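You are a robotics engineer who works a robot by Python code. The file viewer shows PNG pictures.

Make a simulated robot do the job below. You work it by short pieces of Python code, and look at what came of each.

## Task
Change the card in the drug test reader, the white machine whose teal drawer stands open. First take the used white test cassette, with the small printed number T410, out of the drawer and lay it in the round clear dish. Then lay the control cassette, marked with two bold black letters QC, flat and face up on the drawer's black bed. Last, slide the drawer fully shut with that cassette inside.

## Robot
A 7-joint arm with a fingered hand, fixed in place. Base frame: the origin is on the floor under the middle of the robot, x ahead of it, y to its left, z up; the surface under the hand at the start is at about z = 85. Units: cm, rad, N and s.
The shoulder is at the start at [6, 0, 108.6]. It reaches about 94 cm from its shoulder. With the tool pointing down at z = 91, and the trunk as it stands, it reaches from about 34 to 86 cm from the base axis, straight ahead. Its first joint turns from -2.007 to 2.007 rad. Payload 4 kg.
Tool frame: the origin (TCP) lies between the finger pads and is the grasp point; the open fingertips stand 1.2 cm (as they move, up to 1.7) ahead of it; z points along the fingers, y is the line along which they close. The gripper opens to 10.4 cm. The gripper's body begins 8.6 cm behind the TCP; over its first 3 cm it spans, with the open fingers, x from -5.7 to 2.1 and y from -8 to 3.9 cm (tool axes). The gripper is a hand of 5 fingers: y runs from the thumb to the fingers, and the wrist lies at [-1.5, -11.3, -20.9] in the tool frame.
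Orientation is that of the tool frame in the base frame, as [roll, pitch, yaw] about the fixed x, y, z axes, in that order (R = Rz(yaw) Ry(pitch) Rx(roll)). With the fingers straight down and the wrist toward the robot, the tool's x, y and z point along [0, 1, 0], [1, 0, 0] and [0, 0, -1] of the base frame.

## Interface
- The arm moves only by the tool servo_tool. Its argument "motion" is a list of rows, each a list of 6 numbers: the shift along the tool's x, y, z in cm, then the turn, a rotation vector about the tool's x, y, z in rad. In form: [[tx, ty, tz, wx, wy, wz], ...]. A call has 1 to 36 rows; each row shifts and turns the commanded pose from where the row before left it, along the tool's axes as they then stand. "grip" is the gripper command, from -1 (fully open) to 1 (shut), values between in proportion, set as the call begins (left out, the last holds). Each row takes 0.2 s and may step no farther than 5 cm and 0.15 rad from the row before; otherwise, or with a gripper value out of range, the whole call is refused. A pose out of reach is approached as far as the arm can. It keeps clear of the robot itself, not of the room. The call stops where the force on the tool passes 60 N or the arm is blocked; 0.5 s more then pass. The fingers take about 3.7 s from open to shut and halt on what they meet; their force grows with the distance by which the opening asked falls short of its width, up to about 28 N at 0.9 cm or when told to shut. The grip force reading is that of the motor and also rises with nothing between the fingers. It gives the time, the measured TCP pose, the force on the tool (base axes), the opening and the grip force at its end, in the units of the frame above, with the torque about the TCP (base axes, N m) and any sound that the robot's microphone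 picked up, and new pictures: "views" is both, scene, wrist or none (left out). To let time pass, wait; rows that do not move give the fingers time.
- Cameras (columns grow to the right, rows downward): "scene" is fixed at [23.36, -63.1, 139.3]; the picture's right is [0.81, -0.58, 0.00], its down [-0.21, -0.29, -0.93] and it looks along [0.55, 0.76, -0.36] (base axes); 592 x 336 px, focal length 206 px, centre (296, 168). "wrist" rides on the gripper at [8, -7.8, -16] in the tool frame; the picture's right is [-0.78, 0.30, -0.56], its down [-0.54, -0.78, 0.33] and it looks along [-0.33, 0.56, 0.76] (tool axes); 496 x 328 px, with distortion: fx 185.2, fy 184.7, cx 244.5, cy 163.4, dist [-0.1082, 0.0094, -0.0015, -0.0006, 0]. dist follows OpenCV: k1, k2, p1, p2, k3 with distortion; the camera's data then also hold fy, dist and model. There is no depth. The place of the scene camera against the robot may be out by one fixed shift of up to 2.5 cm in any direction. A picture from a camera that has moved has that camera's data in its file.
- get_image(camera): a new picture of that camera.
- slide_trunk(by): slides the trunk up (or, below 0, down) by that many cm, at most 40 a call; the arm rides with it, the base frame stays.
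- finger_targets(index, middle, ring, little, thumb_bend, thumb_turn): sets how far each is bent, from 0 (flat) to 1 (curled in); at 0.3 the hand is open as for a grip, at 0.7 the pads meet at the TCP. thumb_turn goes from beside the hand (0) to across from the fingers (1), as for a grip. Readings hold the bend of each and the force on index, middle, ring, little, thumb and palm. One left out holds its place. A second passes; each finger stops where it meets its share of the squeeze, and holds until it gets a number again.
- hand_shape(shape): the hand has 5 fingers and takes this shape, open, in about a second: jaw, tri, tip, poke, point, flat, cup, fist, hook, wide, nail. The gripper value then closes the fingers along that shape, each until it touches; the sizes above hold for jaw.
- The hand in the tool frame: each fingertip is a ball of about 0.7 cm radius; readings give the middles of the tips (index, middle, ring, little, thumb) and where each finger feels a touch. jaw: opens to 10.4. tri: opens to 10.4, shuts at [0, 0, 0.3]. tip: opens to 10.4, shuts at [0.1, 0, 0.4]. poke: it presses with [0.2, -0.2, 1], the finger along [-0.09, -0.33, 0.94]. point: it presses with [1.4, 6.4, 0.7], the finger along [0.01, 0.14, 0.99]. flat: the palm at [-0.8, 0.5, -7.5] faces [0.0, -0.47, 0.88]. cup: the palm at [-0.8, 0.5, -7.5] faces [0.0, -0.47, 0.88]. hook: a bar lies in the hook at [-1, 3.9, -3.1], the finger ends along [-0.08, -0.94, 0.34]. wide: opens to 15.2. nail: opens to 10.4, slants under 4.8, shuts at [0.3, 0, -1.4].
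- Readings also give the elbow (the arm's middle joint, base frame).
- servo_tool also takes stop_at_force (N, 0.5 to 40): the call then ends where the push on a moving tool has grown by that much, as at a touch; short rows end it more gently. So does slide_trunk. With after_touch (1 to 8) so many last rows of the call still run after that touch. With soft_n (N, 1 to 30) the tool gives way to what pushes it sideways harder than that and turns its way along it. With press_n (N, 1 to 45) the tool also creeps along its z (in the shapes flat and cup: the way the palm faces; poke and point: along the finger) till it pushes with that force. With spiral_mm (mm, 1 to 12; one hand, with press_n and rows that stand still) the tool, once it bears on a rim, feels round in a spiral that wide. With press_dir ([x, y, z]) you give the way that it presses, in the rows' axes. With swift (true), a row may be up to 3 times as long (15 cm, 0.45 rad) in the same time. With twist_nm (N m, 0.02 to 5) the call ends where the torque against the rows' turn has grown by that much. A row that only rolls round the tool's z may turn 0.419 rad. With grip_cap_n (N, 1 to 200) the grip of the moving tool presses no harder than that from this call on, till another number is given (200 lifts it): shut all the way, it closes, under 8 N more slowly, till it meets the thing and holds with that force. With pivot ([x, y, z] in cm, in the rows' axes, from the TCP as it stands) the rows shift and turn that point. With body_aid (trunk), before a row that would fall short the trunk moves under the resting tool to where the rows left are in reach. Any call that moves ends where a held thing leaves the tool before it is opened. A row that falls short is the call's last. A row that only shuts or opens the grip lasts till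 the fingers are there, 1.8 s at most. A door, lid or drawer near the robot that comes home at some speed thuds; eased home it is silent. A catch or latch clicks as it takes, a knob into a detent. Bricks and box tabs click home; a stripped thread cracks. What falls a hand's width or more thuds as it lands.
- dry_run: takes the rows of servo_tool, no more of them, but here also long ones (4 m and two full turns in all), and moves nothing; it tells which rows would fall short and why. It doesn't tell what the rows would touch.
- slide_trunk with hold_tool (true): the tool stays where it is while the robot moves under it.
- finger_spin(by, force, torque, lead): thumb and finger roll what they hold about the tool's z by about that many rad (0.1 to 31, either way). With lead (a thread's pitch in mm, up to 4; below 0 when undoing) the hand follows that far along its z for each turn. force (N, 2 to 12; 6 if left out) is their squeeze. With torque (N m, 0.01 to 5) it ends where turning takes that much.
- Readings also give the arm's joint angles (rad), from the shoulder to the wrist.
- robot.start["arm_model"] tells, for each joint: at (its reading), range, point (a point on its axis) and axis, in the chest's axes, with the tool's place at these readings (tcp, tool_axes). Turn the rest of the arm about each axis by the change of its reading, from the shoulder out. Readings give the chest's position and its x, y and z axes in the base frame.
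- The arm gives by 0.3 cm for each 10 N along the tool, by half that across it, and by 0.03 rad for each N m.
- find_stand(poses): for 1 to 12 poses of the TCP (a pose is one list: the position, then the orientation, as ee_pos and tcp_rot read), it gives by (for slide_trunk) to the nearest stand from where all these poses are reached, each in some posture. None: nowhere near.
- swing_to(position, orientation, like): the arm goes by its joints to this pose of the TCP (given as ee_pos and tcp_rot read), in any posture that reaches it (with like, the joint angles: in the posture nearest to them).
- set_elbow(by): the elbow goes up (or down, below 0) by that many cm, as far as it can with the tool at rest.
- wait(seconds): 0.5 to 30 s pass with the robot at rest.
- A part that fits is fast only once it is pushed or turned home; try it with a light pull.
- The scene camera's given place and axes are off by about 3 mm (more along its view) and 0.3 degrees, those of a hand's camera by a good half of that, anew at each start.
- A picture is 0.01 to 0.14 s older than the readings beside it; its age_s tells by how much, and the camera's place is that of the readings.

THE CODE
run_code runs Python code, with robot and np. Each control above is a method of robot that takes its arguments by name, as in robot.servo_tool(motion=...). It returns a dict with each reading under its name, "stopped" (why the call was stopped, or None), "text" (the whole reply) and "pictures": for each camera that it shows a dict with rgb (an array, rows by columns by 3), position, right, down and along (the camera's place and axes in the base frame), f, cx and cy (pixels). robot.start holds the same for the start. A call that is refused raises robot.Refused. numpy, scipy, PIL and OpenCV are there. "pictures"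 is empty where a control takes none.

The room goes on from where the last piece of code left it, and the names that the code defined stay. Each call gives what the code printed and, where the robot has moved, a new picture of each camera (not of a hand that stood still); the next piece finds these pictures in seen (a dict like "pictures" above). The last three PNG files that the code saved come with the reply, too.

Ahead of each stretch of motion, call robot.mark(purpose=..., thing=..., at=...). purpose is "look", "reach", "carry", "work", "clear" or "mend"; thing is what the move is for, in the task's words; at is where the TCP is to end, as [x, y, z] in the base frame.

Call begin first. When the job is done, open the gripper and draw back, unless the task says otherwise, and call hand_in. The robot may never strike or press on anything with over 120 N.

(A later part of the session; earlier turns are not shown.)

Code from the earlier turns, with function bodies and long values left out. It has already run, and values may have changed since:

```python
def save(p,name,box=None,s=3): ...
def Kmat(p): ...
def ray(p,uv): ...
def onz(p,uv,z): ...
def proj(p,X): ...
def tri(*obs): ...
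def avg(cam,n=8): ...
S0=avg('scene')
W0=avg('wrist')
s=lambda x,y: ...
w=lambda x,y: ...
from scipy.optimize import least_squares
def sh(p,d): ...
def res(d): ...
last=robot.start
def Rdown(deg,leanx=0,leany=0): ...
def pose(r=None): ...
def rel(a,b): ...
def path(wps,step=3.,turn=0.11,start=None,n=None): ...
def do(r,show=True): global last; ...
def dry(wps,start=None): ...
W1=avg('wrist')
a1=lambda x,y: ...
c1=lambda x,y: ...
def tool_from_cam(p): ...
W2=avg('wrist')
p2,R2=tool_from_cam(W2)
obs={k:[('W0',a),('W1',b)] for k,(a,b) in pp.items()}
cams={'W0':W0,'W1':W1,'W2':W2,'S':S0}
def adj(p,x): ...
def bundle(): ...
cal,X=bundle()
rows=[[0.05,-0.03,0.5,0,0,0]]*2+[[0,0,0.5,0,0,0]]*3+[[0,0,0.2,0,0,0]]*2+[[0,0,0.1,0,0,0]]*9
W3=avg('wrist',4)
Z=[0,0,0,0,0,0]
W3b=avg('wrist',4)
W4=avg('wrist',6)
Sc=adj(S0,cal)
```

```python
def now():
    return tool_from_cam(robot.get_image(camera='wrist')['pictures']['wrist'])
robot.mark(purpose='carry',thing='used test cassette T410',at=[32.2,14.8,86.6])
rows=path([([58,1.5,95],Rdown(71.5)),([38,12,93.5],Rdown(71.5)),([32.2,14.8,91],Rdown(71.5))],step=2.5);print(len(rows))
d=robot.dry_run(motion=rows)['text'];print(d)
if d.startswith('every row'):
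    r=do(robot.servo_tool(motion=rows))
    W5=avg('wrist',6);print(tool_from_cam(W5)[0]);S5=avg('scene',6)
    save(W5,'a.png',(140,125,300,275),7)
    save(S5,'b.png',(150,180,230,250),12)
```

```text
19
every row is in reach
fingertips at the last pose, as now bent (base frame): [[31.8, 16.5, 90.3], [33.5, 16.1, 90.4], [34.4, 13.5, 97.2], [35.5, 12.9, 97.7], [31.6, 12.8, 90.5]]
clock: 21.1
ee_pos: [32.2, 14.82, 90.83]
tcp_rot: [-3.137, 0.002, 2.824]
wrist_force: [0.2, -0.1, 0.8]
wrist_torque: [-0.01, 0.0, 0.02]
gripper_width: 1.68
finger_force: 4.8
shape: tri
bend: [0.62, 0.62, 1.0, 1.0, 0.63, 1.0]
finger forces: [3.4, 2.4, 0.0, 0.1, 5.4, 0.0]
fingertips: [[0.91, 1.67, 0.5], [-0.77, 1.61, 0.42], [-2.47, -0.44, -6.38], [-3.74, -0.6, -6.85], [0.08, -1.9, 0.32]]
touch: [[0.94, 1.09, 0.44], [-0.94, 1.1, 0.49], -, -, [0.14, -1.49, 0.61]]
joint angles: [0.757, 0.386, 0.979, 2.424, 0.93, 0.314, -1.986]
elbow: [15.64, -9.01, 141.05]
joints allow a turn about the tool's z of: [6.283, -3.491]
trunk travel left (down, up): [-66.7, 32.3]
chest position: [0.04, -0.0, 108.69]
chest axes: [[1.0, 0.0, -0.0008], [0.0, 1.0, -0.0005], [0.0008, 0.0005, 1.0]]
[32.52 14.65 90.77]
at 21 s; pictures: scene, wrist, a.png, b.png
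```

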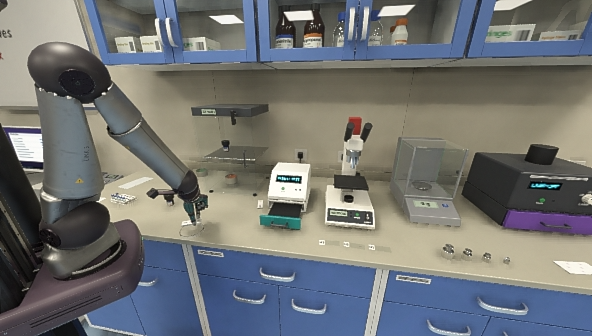

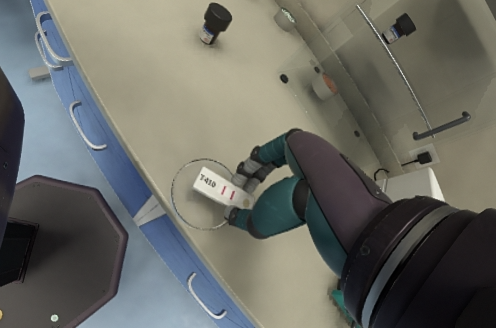

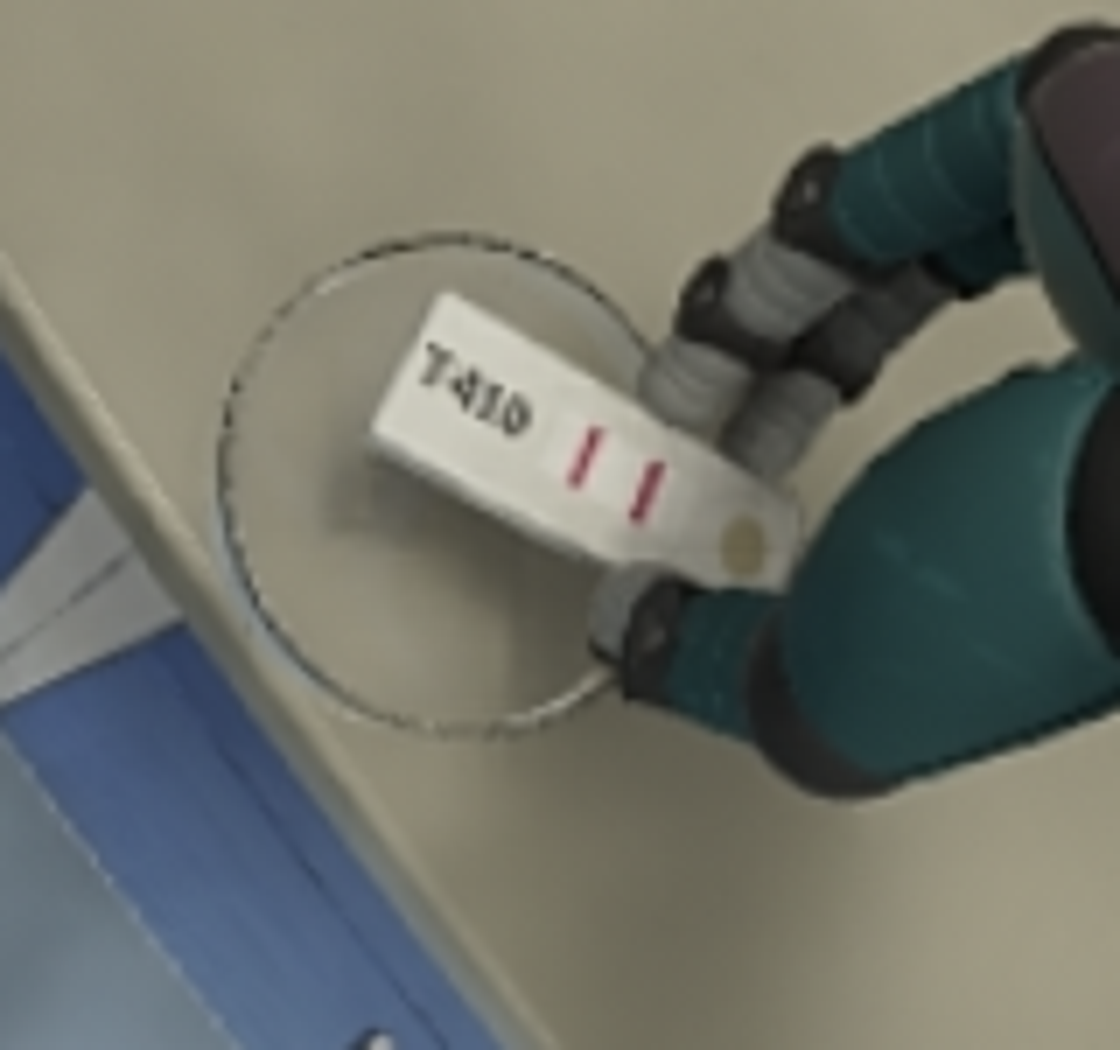

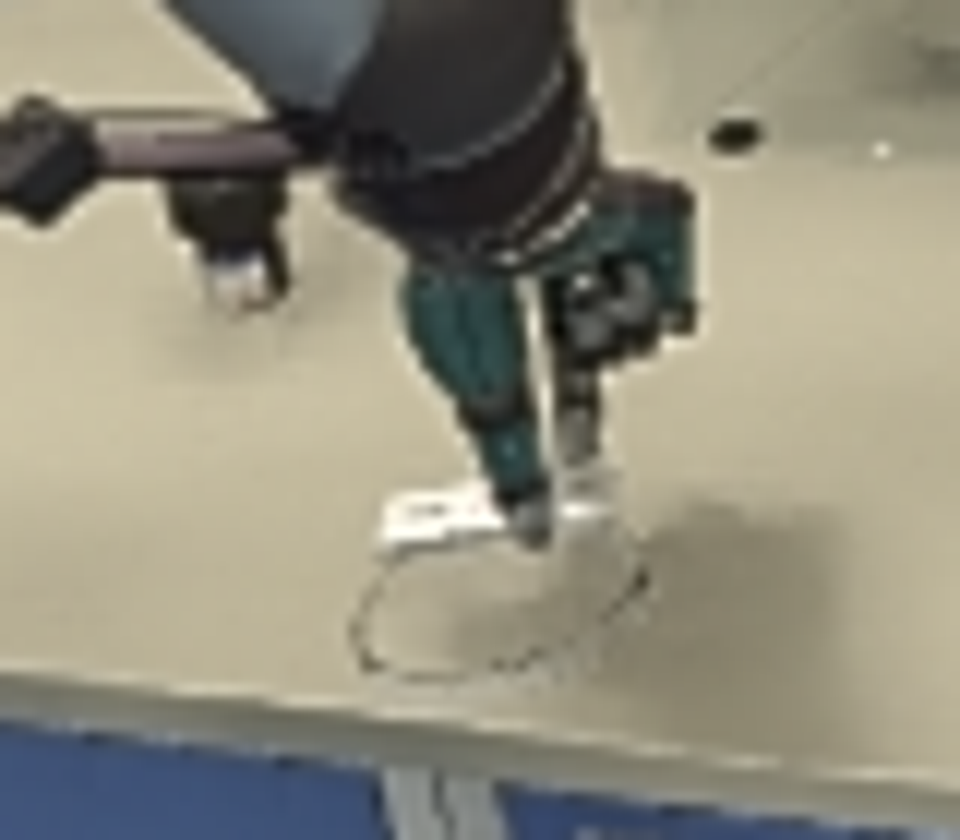

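```python
a5=lambda x,y:(140+x/7,125+y/7)
p5,R5=tool_from_cam(W5);W5c=adj(W5,cal)
rim=[(W5c,a5(*q)) for q in [(450,237),(360,257),(270,330),(228,420),(222,500),(255,610),(330,695),(400,728),(500,735),(600,685),(550,262),(630,325)]]
rim+=[(Sc,(160+uv[0]/15,205+uv[1]/15)) for uv in [(290,415),(320,462),(400,472),(500,455),(600,405),(655,350),(610,275),(428,293),(322,350)]]
rim+=[(adj(W1,cal),(x/16,y/16)) for x,y in [(10,327),(150,290),(270,228),(345,130),(320,20)]]
f=least_squares(lambda c:[np.linalg.norm(onz(p,uv,c[2])[:2]-c[:2])-c[3] for p,uv in rim],[30,15,87,4.5]);print(f.x,f.fun)
dish=f.x
g=least_squares(lambda c:[np.linalg.norm(onz(p,uv,dish[2])[:2]-c[:2])-c[2] for p,uv in rim[:12]],[30,15,4.5]);print(g.x)
print('dish in tool',R5.T@(np.r_[g.x[:2],dish[2]]-p5))
for q in [(443,290),(367,432),(803,510),(742,547),(587,457)]: print(R5.T@(onz(W5c,a5(*q),p5[2]-0.5)-p5))
save(W5,'a.png',(260,0,496,220),5)
save(S5,'b.png',(180,95,320,235),8)
```

```text
[30.64 15.6  86.44  4.36] [-0.02 -0.06 -0.05  0.    0.04  0.08  0.09  0.04 -0.02 -0.19 -0.02 -0.02  0.02  0.05 -0.13 -0.09 -0.03  0.19  0.04 -0.12  0.14 -0.02 -0.01  0.06  0.1  -0.05]
[30.58 15.58  4.33]
dish in tool [2.13 0.32 4.33]
[4.9  0.94 0.5 ]
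[ 4.92 -1.49  0.51]
[-1.91  0.98  0.49]
[-1.06 -0.12  0.5 ]
[ 1.88 -0.15  0.5 ]
at 21 s; pictures: a.png, b.png
```

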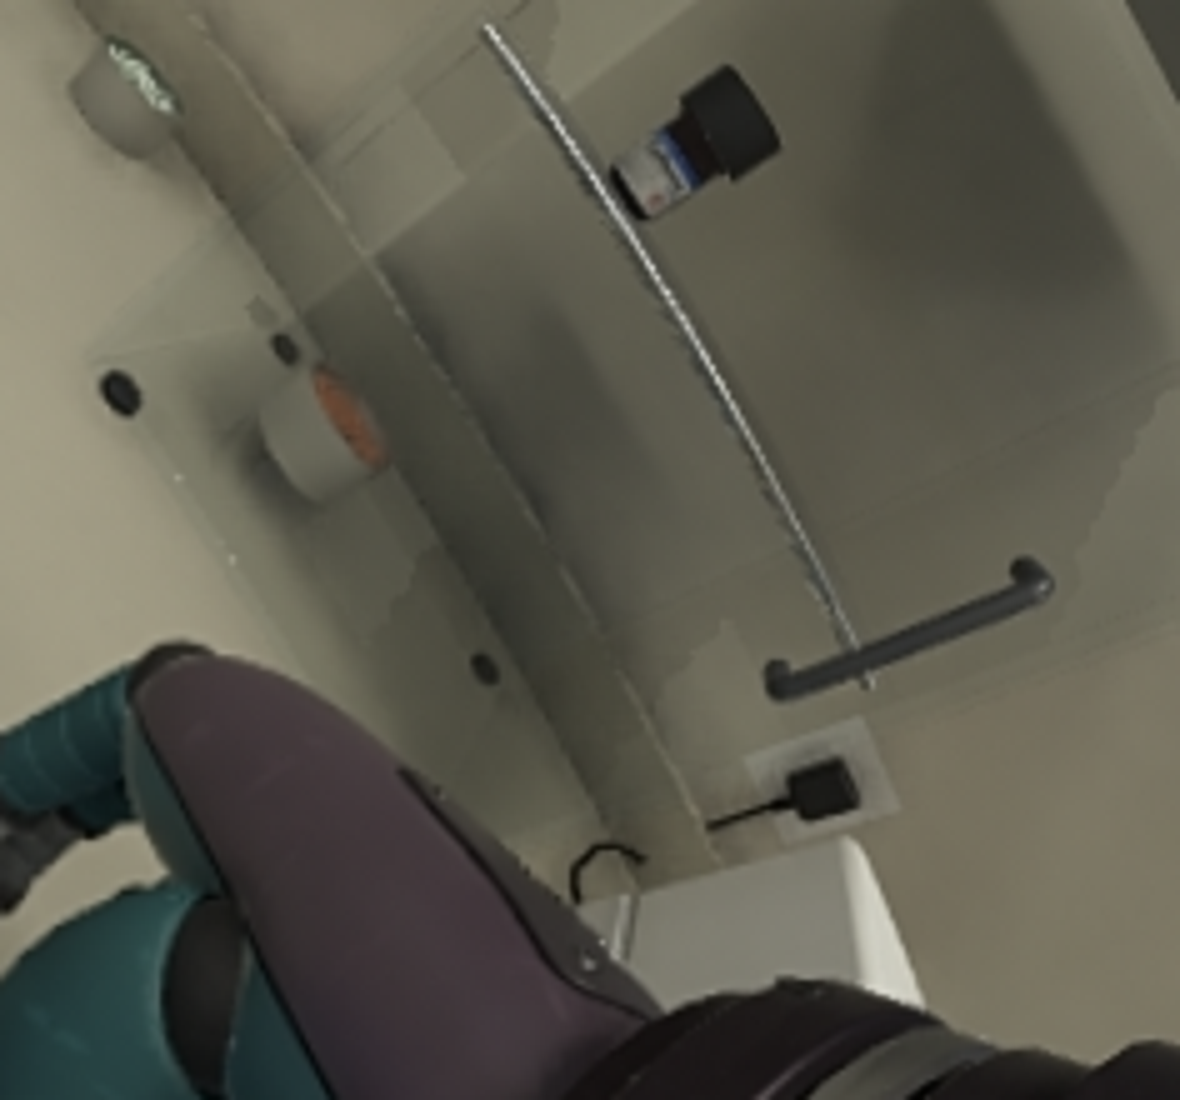

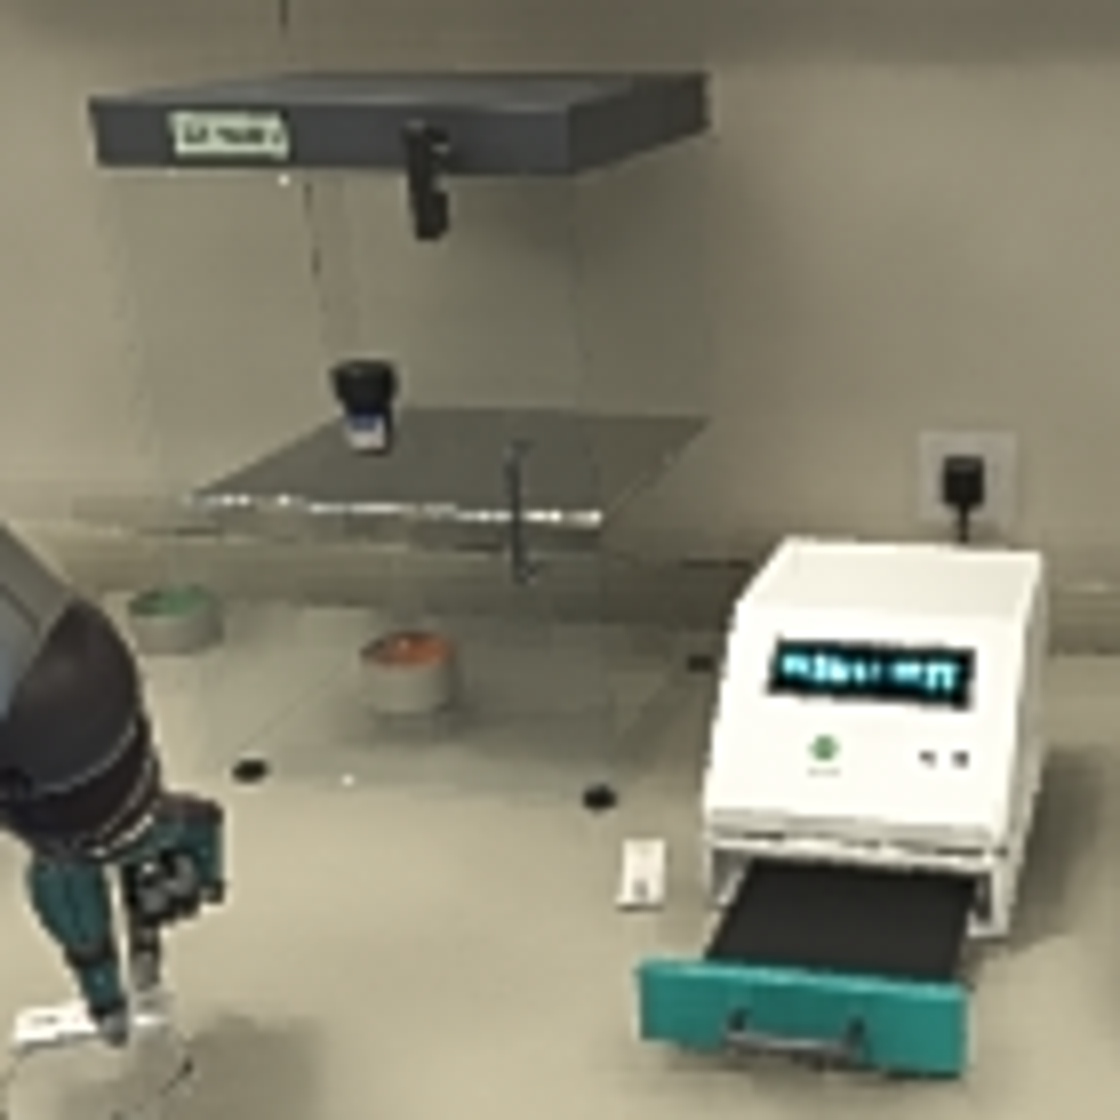

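```python
robot.mark(purpose='carry',thing='used test cassette T410',at=[32.05,15.3,86.4])
rows=[[0.2,0.16,0.5,0,0,0]]*3+[[0,0,0.5,0,0,0]]*4+[[0,0,0.2,0,0,0]]*3+[[0,0,0.1,0,0,0]]*10
r=do(robot.servo_tool(motion=rows,stop_at_force=1.5))
W6=avg('wrist',4);print(tool_from_cam(W6)[0])
save(W6,'a.png',(140,115,300,265),7)
```

```text
clock: 24.4
ee_pos: [31.7, 15.33, 86.59]
tcp_rot: [-3.137, 0.001, 2.824]
wrist_force: [0.2, 1.0, -0.2]
wrist_torque: [0.0, 0.04, 0.01]
gripper_width: 1.85
finger_force: 5.2
shape: tri
bend: [0.62, 0.62, 1.0, 1.0, 0.61, 1.0]
finger forces: [3.1, 2.6, 0.1, 0.0, 5.4, 0.0]
fingertips: [[0.91, 1.67, 0.5], [-0.81, 1.69, 0.35], [-2.47, -0.44, -6.38], [-3.74, -0.6, -6.85], [-0.04, -2.06, 0.32]]
touch: [[0.75, 1.14, 0.51], [-0.85, 1.09, 0.43], -, -, [0.1, -1.48, 0.46]]
joint angles: [0.745, 0.661, 1.007, 2.443, 0.925, 0.051, -2.1]
elbow: [21.6, -14.59, 136.14]
joints allow a turn about the tool's z of: [6.283, -3.665]
trunk travel left (down, up): [-66.6, 32.4]
chest position: [0.06, -0.02, 108.68]
chest axes: [[1.0, 0.0, -0.001], [0.0, 1.0, -0.0004], [0.001, 0.0004, 1.0]]
stopped in row 14: the force on the tool changed by as much as was asked; the commanded pose now lies on the row's line, as far along as the tool got
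[31.97 15.4  86.61]
at 24 s; pictures: scene, wrist, a.png
```

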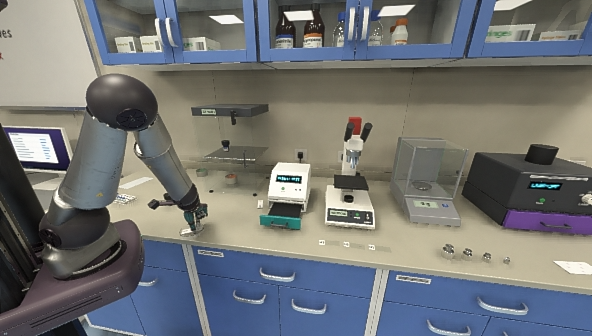

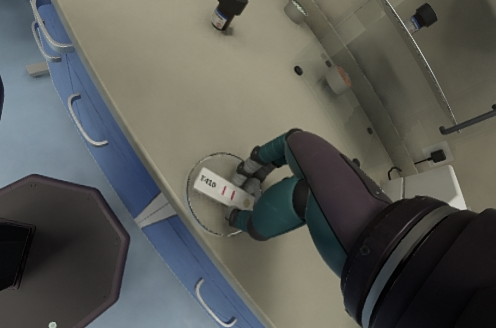

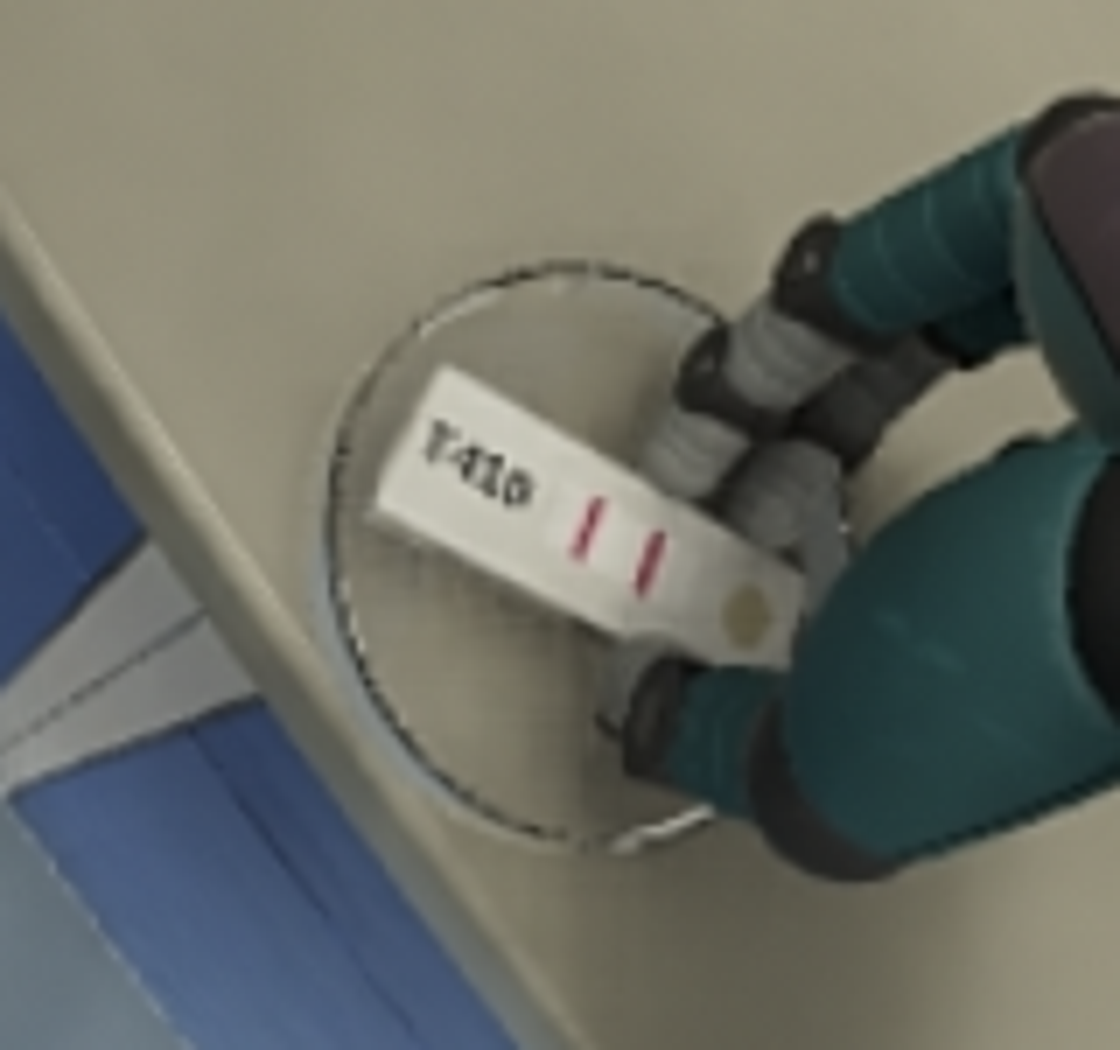

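```python
W2c=adj(W2,cal)
for uv,x in [((1035,293),1.8),((1045,255),1.5),((935,392),1.55),((1290,165),1.5)]:
    o,d=ray(W2c,a1(*uv));o=R2.T@(o-p2);d=R2.T@d;print(uv,o+d*(x-o[0])/d[0])
nl=lambda X:np.array([(X[0]+X[1])/2**.5,(X[0]-X[1])/2**.5,X[2]])
h=lambda x,y:(260+x/5,y/5); s5=lambda x,y:(180+x/8,95+y/8)
W0c=adj(W0,cal);W1c=adj(W1,cal);W3c=adj(W3,cal)
for nme,o in {'hlow':[(W5c,h(780,688)),(Sc,s5(519,578)),(W0c,(95/8,160/8))],'hhigh':[(W5c,h(1040,586)),(Sc,s5(512,450))],
 'footL':[(W5c,h(120,392)),(Sc,s5(250,770))],
 'rdFLbot':[(W0c,w(432,350)),(W1c,c1(368,678))],'rdFLmid':[(W0c,w(430,232)),(W1c,c1(482,513)),(Sc,s(342,295))],
 'rdtop':[(W0c,(303/3,88/3)),(Sc,s5(737,600)),(W5c,h(846,836))]}.items():
    Xx,e=tri(*o);print(nme,Xx,nl(Xx),e)
for k in X: print(k,nl(X[k]))
save(W3,'a.png',(170,0,350,120),7)
p6,R6=tool_from_cam(W6)
S6=avg('scene',6)
save(S6,'b.png',(135,165,225,245),12)
print((proj(Sc,W6['position'])-[135,165])*12,(proj(Sc,W2['position'])-[250,160])*12, 205.7/((W6['position']-Sc['position'])@Sc['along'])*12,205.7/((W2['position']-Sc['position'])@Sc['along'])*12)
```

```text
(1035, 293) [ 1.8   3.92 -3.39]
(1045, 255) [ 1.5   5.33 -2.69]
(935, 392) [ 1.55  3.43 -0.76]
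(1290, 165) [ 1.5   3.73 -7.92]
hlow [ 59.57  26.87 103.03] [ 61.13  23.12 103.03] [0.08 0.19 0.17]
hhigh [ 59.84  27.03 111.05] [ 61.42  23.2  111.05] [0.13 0.13]
footL [46.4  47.28 85.38] [66.25 -0.62 85.38] [0.05 0.05]
rdFLbot [63.25 12.09 85.8 ] [53.27 36.17 85.8 ] [0.04 0.04]
rdFLmid [63.37 12.21 90.65] [53.44 36.17 90.65] [0.08 0.08 0.06]
rdtop [ 71.69  22.66 100.58] [ 66.72  34.68 100.58] [2.25 0.49 2.7 ]
T_A [43.69 45.45 88.43]
T_well [45.44 51.35 88.45]
T_C [44.6  52.74 88.44]
T_l1 [44.01 48.73 88.44]
T_l2 [44.53 49.76 88.45]
fTL [40.05 36.61 90.53]
fTLi [40.9  36.62 90.58]
fTR [39.99 53.58 90.57]
fTRi [40.83 53.59 90.55]
fBL [40.   36.64 86.19]
fBR [39.96 53.51 86.17]
hLc [37.74 42.18 88.54]
hRc [37.81 48.02 88.54]
green [55.41 43.07 96.13]
Q1 [60.21 28.94 85.85]
Q2 [60.83 31.2  85.85]
Q3 [54.2  33.13 85.83]
Q4 [53.45 30.9  85.82]
Qwell [59.66 30.31 85.85]
foot [66.29 24.9  85.32]
T_B [46.81 51.74 88.46]
b1 [55.8  49.15 95.62]
b2 [55.66 51.09 95.79]
slide1 [34.77 62.29 85.29]
slide2 [35.21 71.25 85.27]
[[263.2 497.8]] [[346.26 288.74]] 36.393516901980036 34.8841874386836
at 24 s; pictures: a.png, b.png
```

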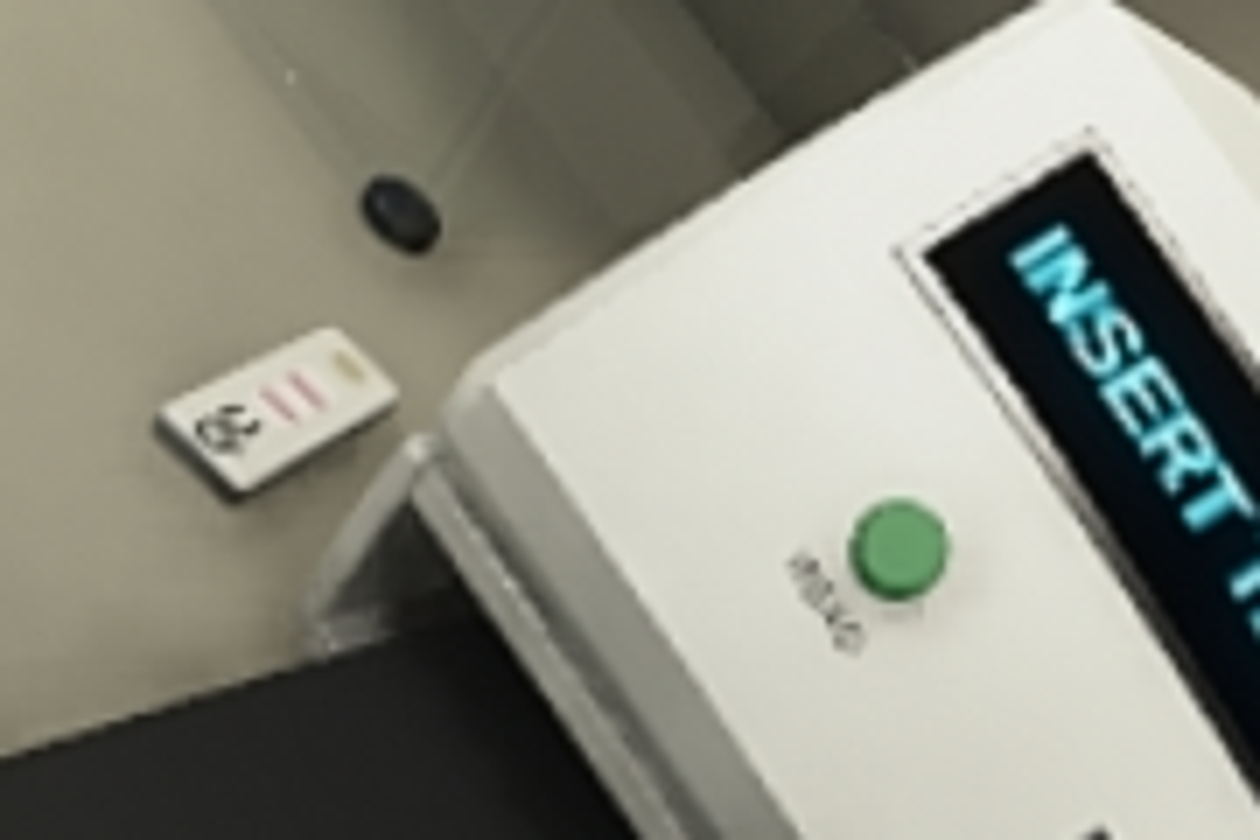

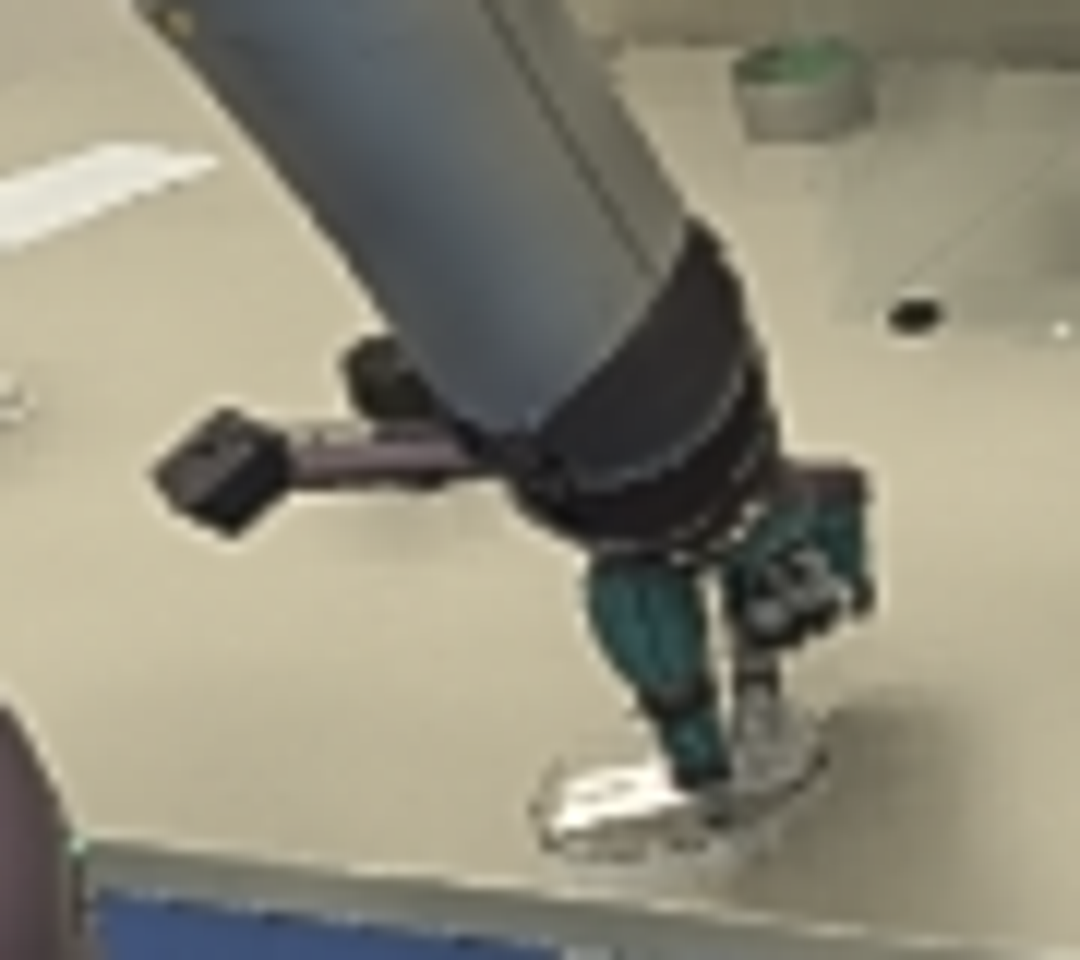

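```python
robot.mark(purpose='clear',thing='used test cassette T410',at=[32,15.4,91])
r=do(robot.servo_tool(motion=[Z]*4+[[0,0,-0.4,0,0,0],[0,0,-0.8,0,0,0],[0,0,-1.4,0,0,0],[0,0,-1.6,0,0,0]],grip=0.43))
W7=avg('wrist',4);print(tool_from_cam(W7)[0])
save(W7,'a.png',(140,115,300,265),7)
```

```text
clock: 28.0
ee_pos: [31.86, 15.19, 90.81]
tcp_rot: [-3.137, 0.001, 2.824]
wrist_force: [0.7, -0.2, -0.3]
wrist_torque: [0.01, 0.01, -0.02]
gripper_width: 2.84
finger_force: 0.0
shape: tri
bend: [0.58, 0.59, 0.95, 0.96, 0.58, 1.0]
finger forces: [0.1, 0.0, 0.0, 0.1, 0.0, 0.0]
fingertips: [[0.9, 2.2, 0.46], [-0.88, 2.15, 0.38], [-2.48, -0.78, -5.51], [-3.69, -0.75, -6.25], [0.1, -2.31, 0.27]]
joint angles: [0.771, 0.387, 1.016, 2.436, 0.93, 0.293, -1.969]
elbow: [15.72, -9.03, 141.12]
joints allow a turn about the tool's z of: [6.283, -3.665]
trunk travel left (down, up): [-66.6, 32.4]
chest position: [0.04, -0.0, 108.69]
chest axes: [[1.0, 0.0, -0.0009], [0.0, 1.0, -0.0005], [0.0009, 0.0005, 1.0]]
[32.   15.05 90.79]
at 28 s; pictures: scene, wrist, a.png
```

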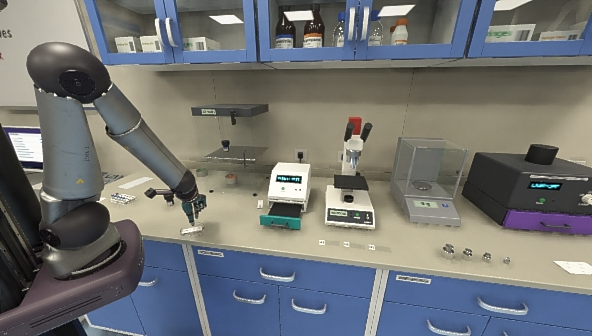

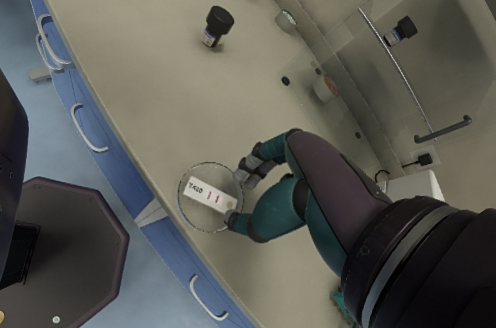

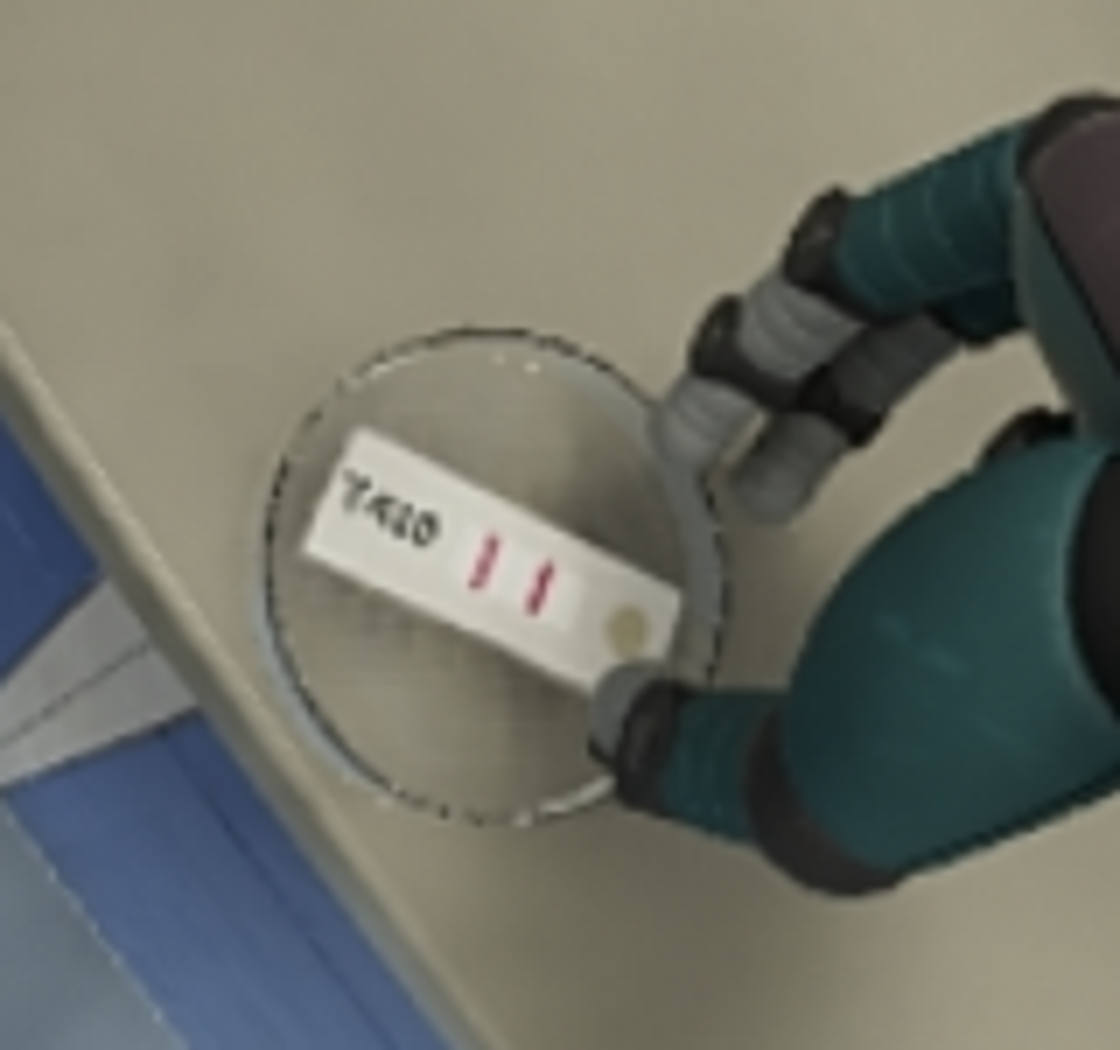

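```python
RQ=Rdown(61.2,leany=-13);GQ=np.array([62.38,18.48,86.4])
robot.mark(purpose='reach',thing='control cassette QC',at=list(GQ))
do(robot.hand_shape(shape='tip'),False);print(last['fingertips'])
pre=GQ-3.3*RQ[:,2]+0.5*RQ[:,0];print(pre,nl(pre))
rows=path([([55,19,92],Rdown(62,leany=-13)),(pre,RQ)],step=2.8,start=now());print(len(rows))
d=robot.dry_run(motion=rows)['text'];print(d)
if d.startswith('every row'):
    r=do(robot.servo_tool(motion=rows,grip=-0.56))
    W8=avg('wrist',6);print(tool_from_cam(W8)[0]);S8=avg('scene',6)
    save(W8,'a.png',(170,105,330,275),7)
    save(S8,'b.png',(210,140,310,230),11)
```

```text
[[0.06, 5.74, 0.28], [-0.91, -0.27, -4.38], [-2.48, -0.78, -5.51], [-3.69, -0.75, -6.25], [0.02, -5.87, 0.25]]
[61.3  19.07 89.5 ] [56.83 29.86 89.5 ]
13
every row is in reach
fingertips at the last pose, as now bent (base frame): [[63.9, 24.2, 89.4], [60.9, 19.0, 94.1], [61.8, 18.0, 95.6], [62.6, 17.4, 96.5], [58.3, 14.0, 89.4]]
clock: 32.8
ee_pos: [60.95, 19.27, 89.55]
tcp_rot: [3.134, 0.226, 2.634]
wrist_force: [0.6, 0.3, 0.4]
wrist_torque: [-0.03, 0.0, -0.01]
gripper_width: 8.18
finger_force: 0.0
shape: tip
bend: [0.38, 0.93, 0.95, 0.96, 0.4, 0.99]
finger forces: [0.0, 0.0, 0.0, 0.0, 0.0, 0.0]
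fingertips: [[0.06, 4.78, 0.4], [-0.96, -0.37, -4.64], [-2.47, -0.68, -5.49], [-3.53, -0.8, -6.18], [0.02, -4.93, 0.34]]
joint angles: [0.019, 0.74, 0.337, 1.641, 0.623, 0.253, -1.538]
elbow: [29.62, -0.11, 134.21]
joints allow a turn about the tool's z of: [6.283, -2.618]
trunk travel left (down, up): [-66.6, 32.4]
chest position: [0.19, 0.06, 108.66]
chest axes: [[1.0, 0.0, -0.0017], [0.0, 1.0, -0.0009], [0.0017, 0.0009, 1.0]]
[61.2  19.22 89.66]
at 33 s; pictures: scene, wrist, a.png, b.png
```

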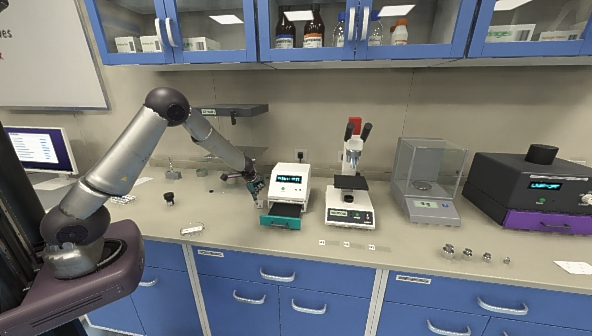

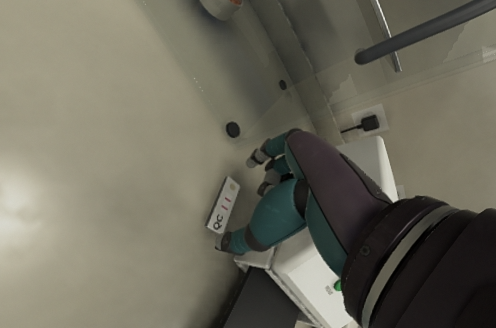

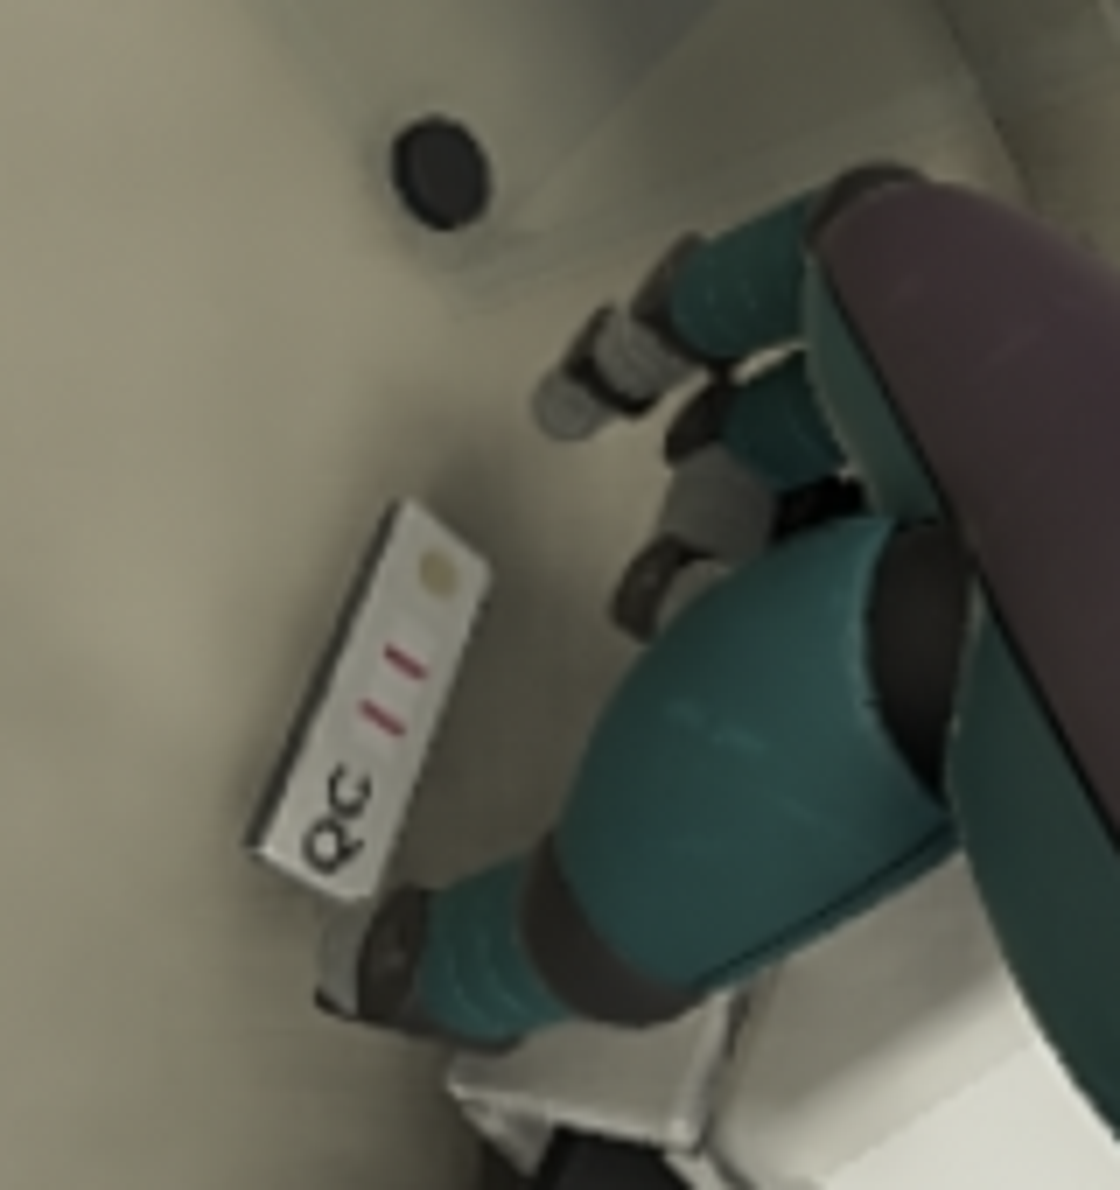

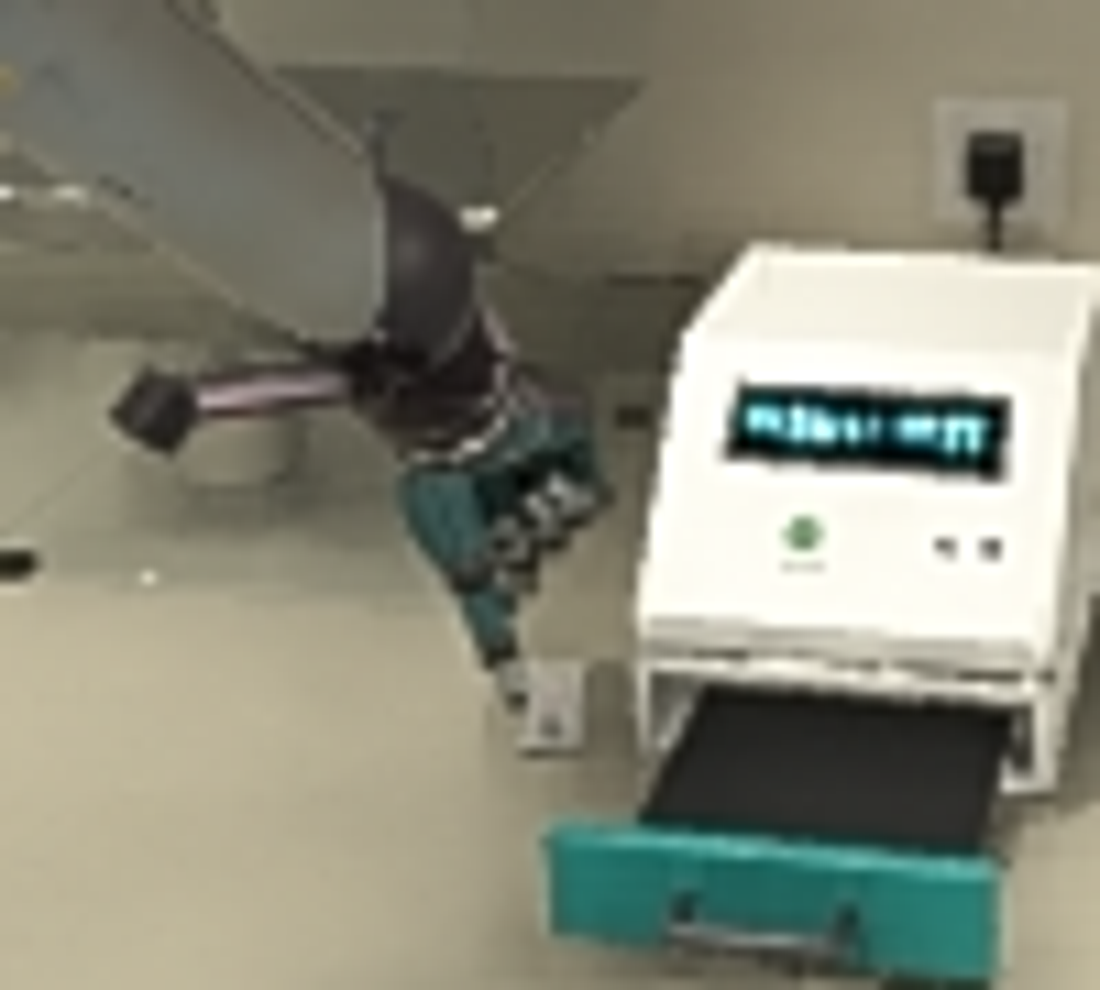

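```python
a8=lambda x,y:(170+x/7,105+y/7)
p8,R8=tool_from_cam(W8);W8c=adj(W8,cal)
q8={'Q1':(407,497),'Q2':(492,566),'Q3':(364,906),'Q4':(260,852),'Qwell':(438,573),'foot':(441,173)}
for k,q in q8.items(): print(k,onz(W8c,a8(*q),X[k][2]),X[k],tri((W8c,a8(*q)),*[(adj(cams[n],cal),uv) for n,uv in obs[k]])[0])
c=np.array([onz(W8c,a8(*q8[k]),85.9) for k in ['Q1','Q2','Q3','Q4']]);cq=c.mean(0);ax=(c[0]+c[1]-c[2]-c[3])/2
print(cq,np.degrees(np.arctan2(ax[1],ax[0])),np.linalg.norm(ax),np.degrees(np.arctan2(R8[1,1],R8[0,1])))
print('in tool',R8.T@(cq-p8),R8.T@((c[0]+c[1])/2-p8),R8.T@((c[2]+c[3])/2-p8))
tp8=np.array(last['fingertips'])@R8.T+p8
print((proj(W8c,tp8)-[170,105])*7)
```

```text
Q1 [62.83 22.2  85.85] [63.04 22.11 85.85] [62.99 22.19 85.85]
Q2 [64.97 21.05 85.85] [65.07 20.95 85.85] [65.14 21.06 85.72]
Q3 [61.63 15.13 85.83] [61.75 14.9  85.83] [61.89 15.1  85.39]
Q4 [59.57 16.19 85.82] [59.65 15.95 85.82] [59.68 16.14 85.59]
Qwell [63.55 20.84 85.85] [63.61 20.75 85.85] [63.65 20.83 85.77]
foot [64.47 29.31 85.32] [64.48 29.27 85.32] [64.46 29.26 85.36]
[62.2  18.64 85.9 ] 60.8763649485426 6.800008723263185 61.14451875360698
in tool [-0.27 -0.04  3.92] [-0.28  3.36  3.94] [-0.26 -3.44  3.91]
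[[568.27 401.2 ]
 [755.45 632.55]
 [885.67 697.97]
 [985.29 735.75]
 [370.38 966.95]]
at 33 s; pictures: none, as the robot has not moved
```

```python
rows=[[-0.1,0,0.5,0,0,0]]*3+[[0,0,0.5,0,0,0]]*2+[[0,0,0.2,0,0,0]]*3+[[0,0,0.1,0,0,0]]*9
r=do(robot.servo_tool(motion=rows,stop_at_force=2))
W9=avg('wrist',4);print(tool_from_cam(W9)[0]);S9=avg('scene',4)
save(W9,'a.png',(170,105,330,275),7)
save(S9,'b.png',(210,140,310,230),11)
```

```text
clock: 36.6
ee_pos: [62.2, 18.62, 86.15]
tcp_rot: [3.137, 0.226, 2.636]
wrist_force: [0.5, -0.4, 0.2]
wrist_torque: [0.0, 0.06, 0.0]
gripper_width: 8.18
finger_force: 0.0
shape: tip
bend: [0.38, 0.93, 0.95, 0.96, 0.4, 0.99]
finger forces: [0.1, 0.1, 0.0, 0.0, 0.3, 0.1]
fingertips: [[0.06, 4.78, 0.4], [-0.96, -0.37, -4.64], [-2.47, -0.68, -5.49], [-3.53, -0.8, -6.18], [0.02, -4.93, 0.34]]
joint angles: [0.063, 0.843, 0.384, 1.606, 0.607, 0.204, -1.588]
elbow: [31.96, -1.78, 131.78]
joints allow a turn about the tool's z of: [6.283, -2.618]
trunk travel left (down, up): [-66.6, 32.4]
chest position: [0.2, 0.05, 108.65]
chest axes: [[1.0, 0.0, -0.0018], [0.0, 1.0, -0.0009], [0.0018, 0.0009, 1.0]]
stopped in row 17: the force on the tool changed by as much as was asked; the commanded pose now lies on the row's line, as far along as the tool got
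[62.2  18.59 86.1 ]
at 37 s; pictures: scene, wrist, a.png, b.png
```

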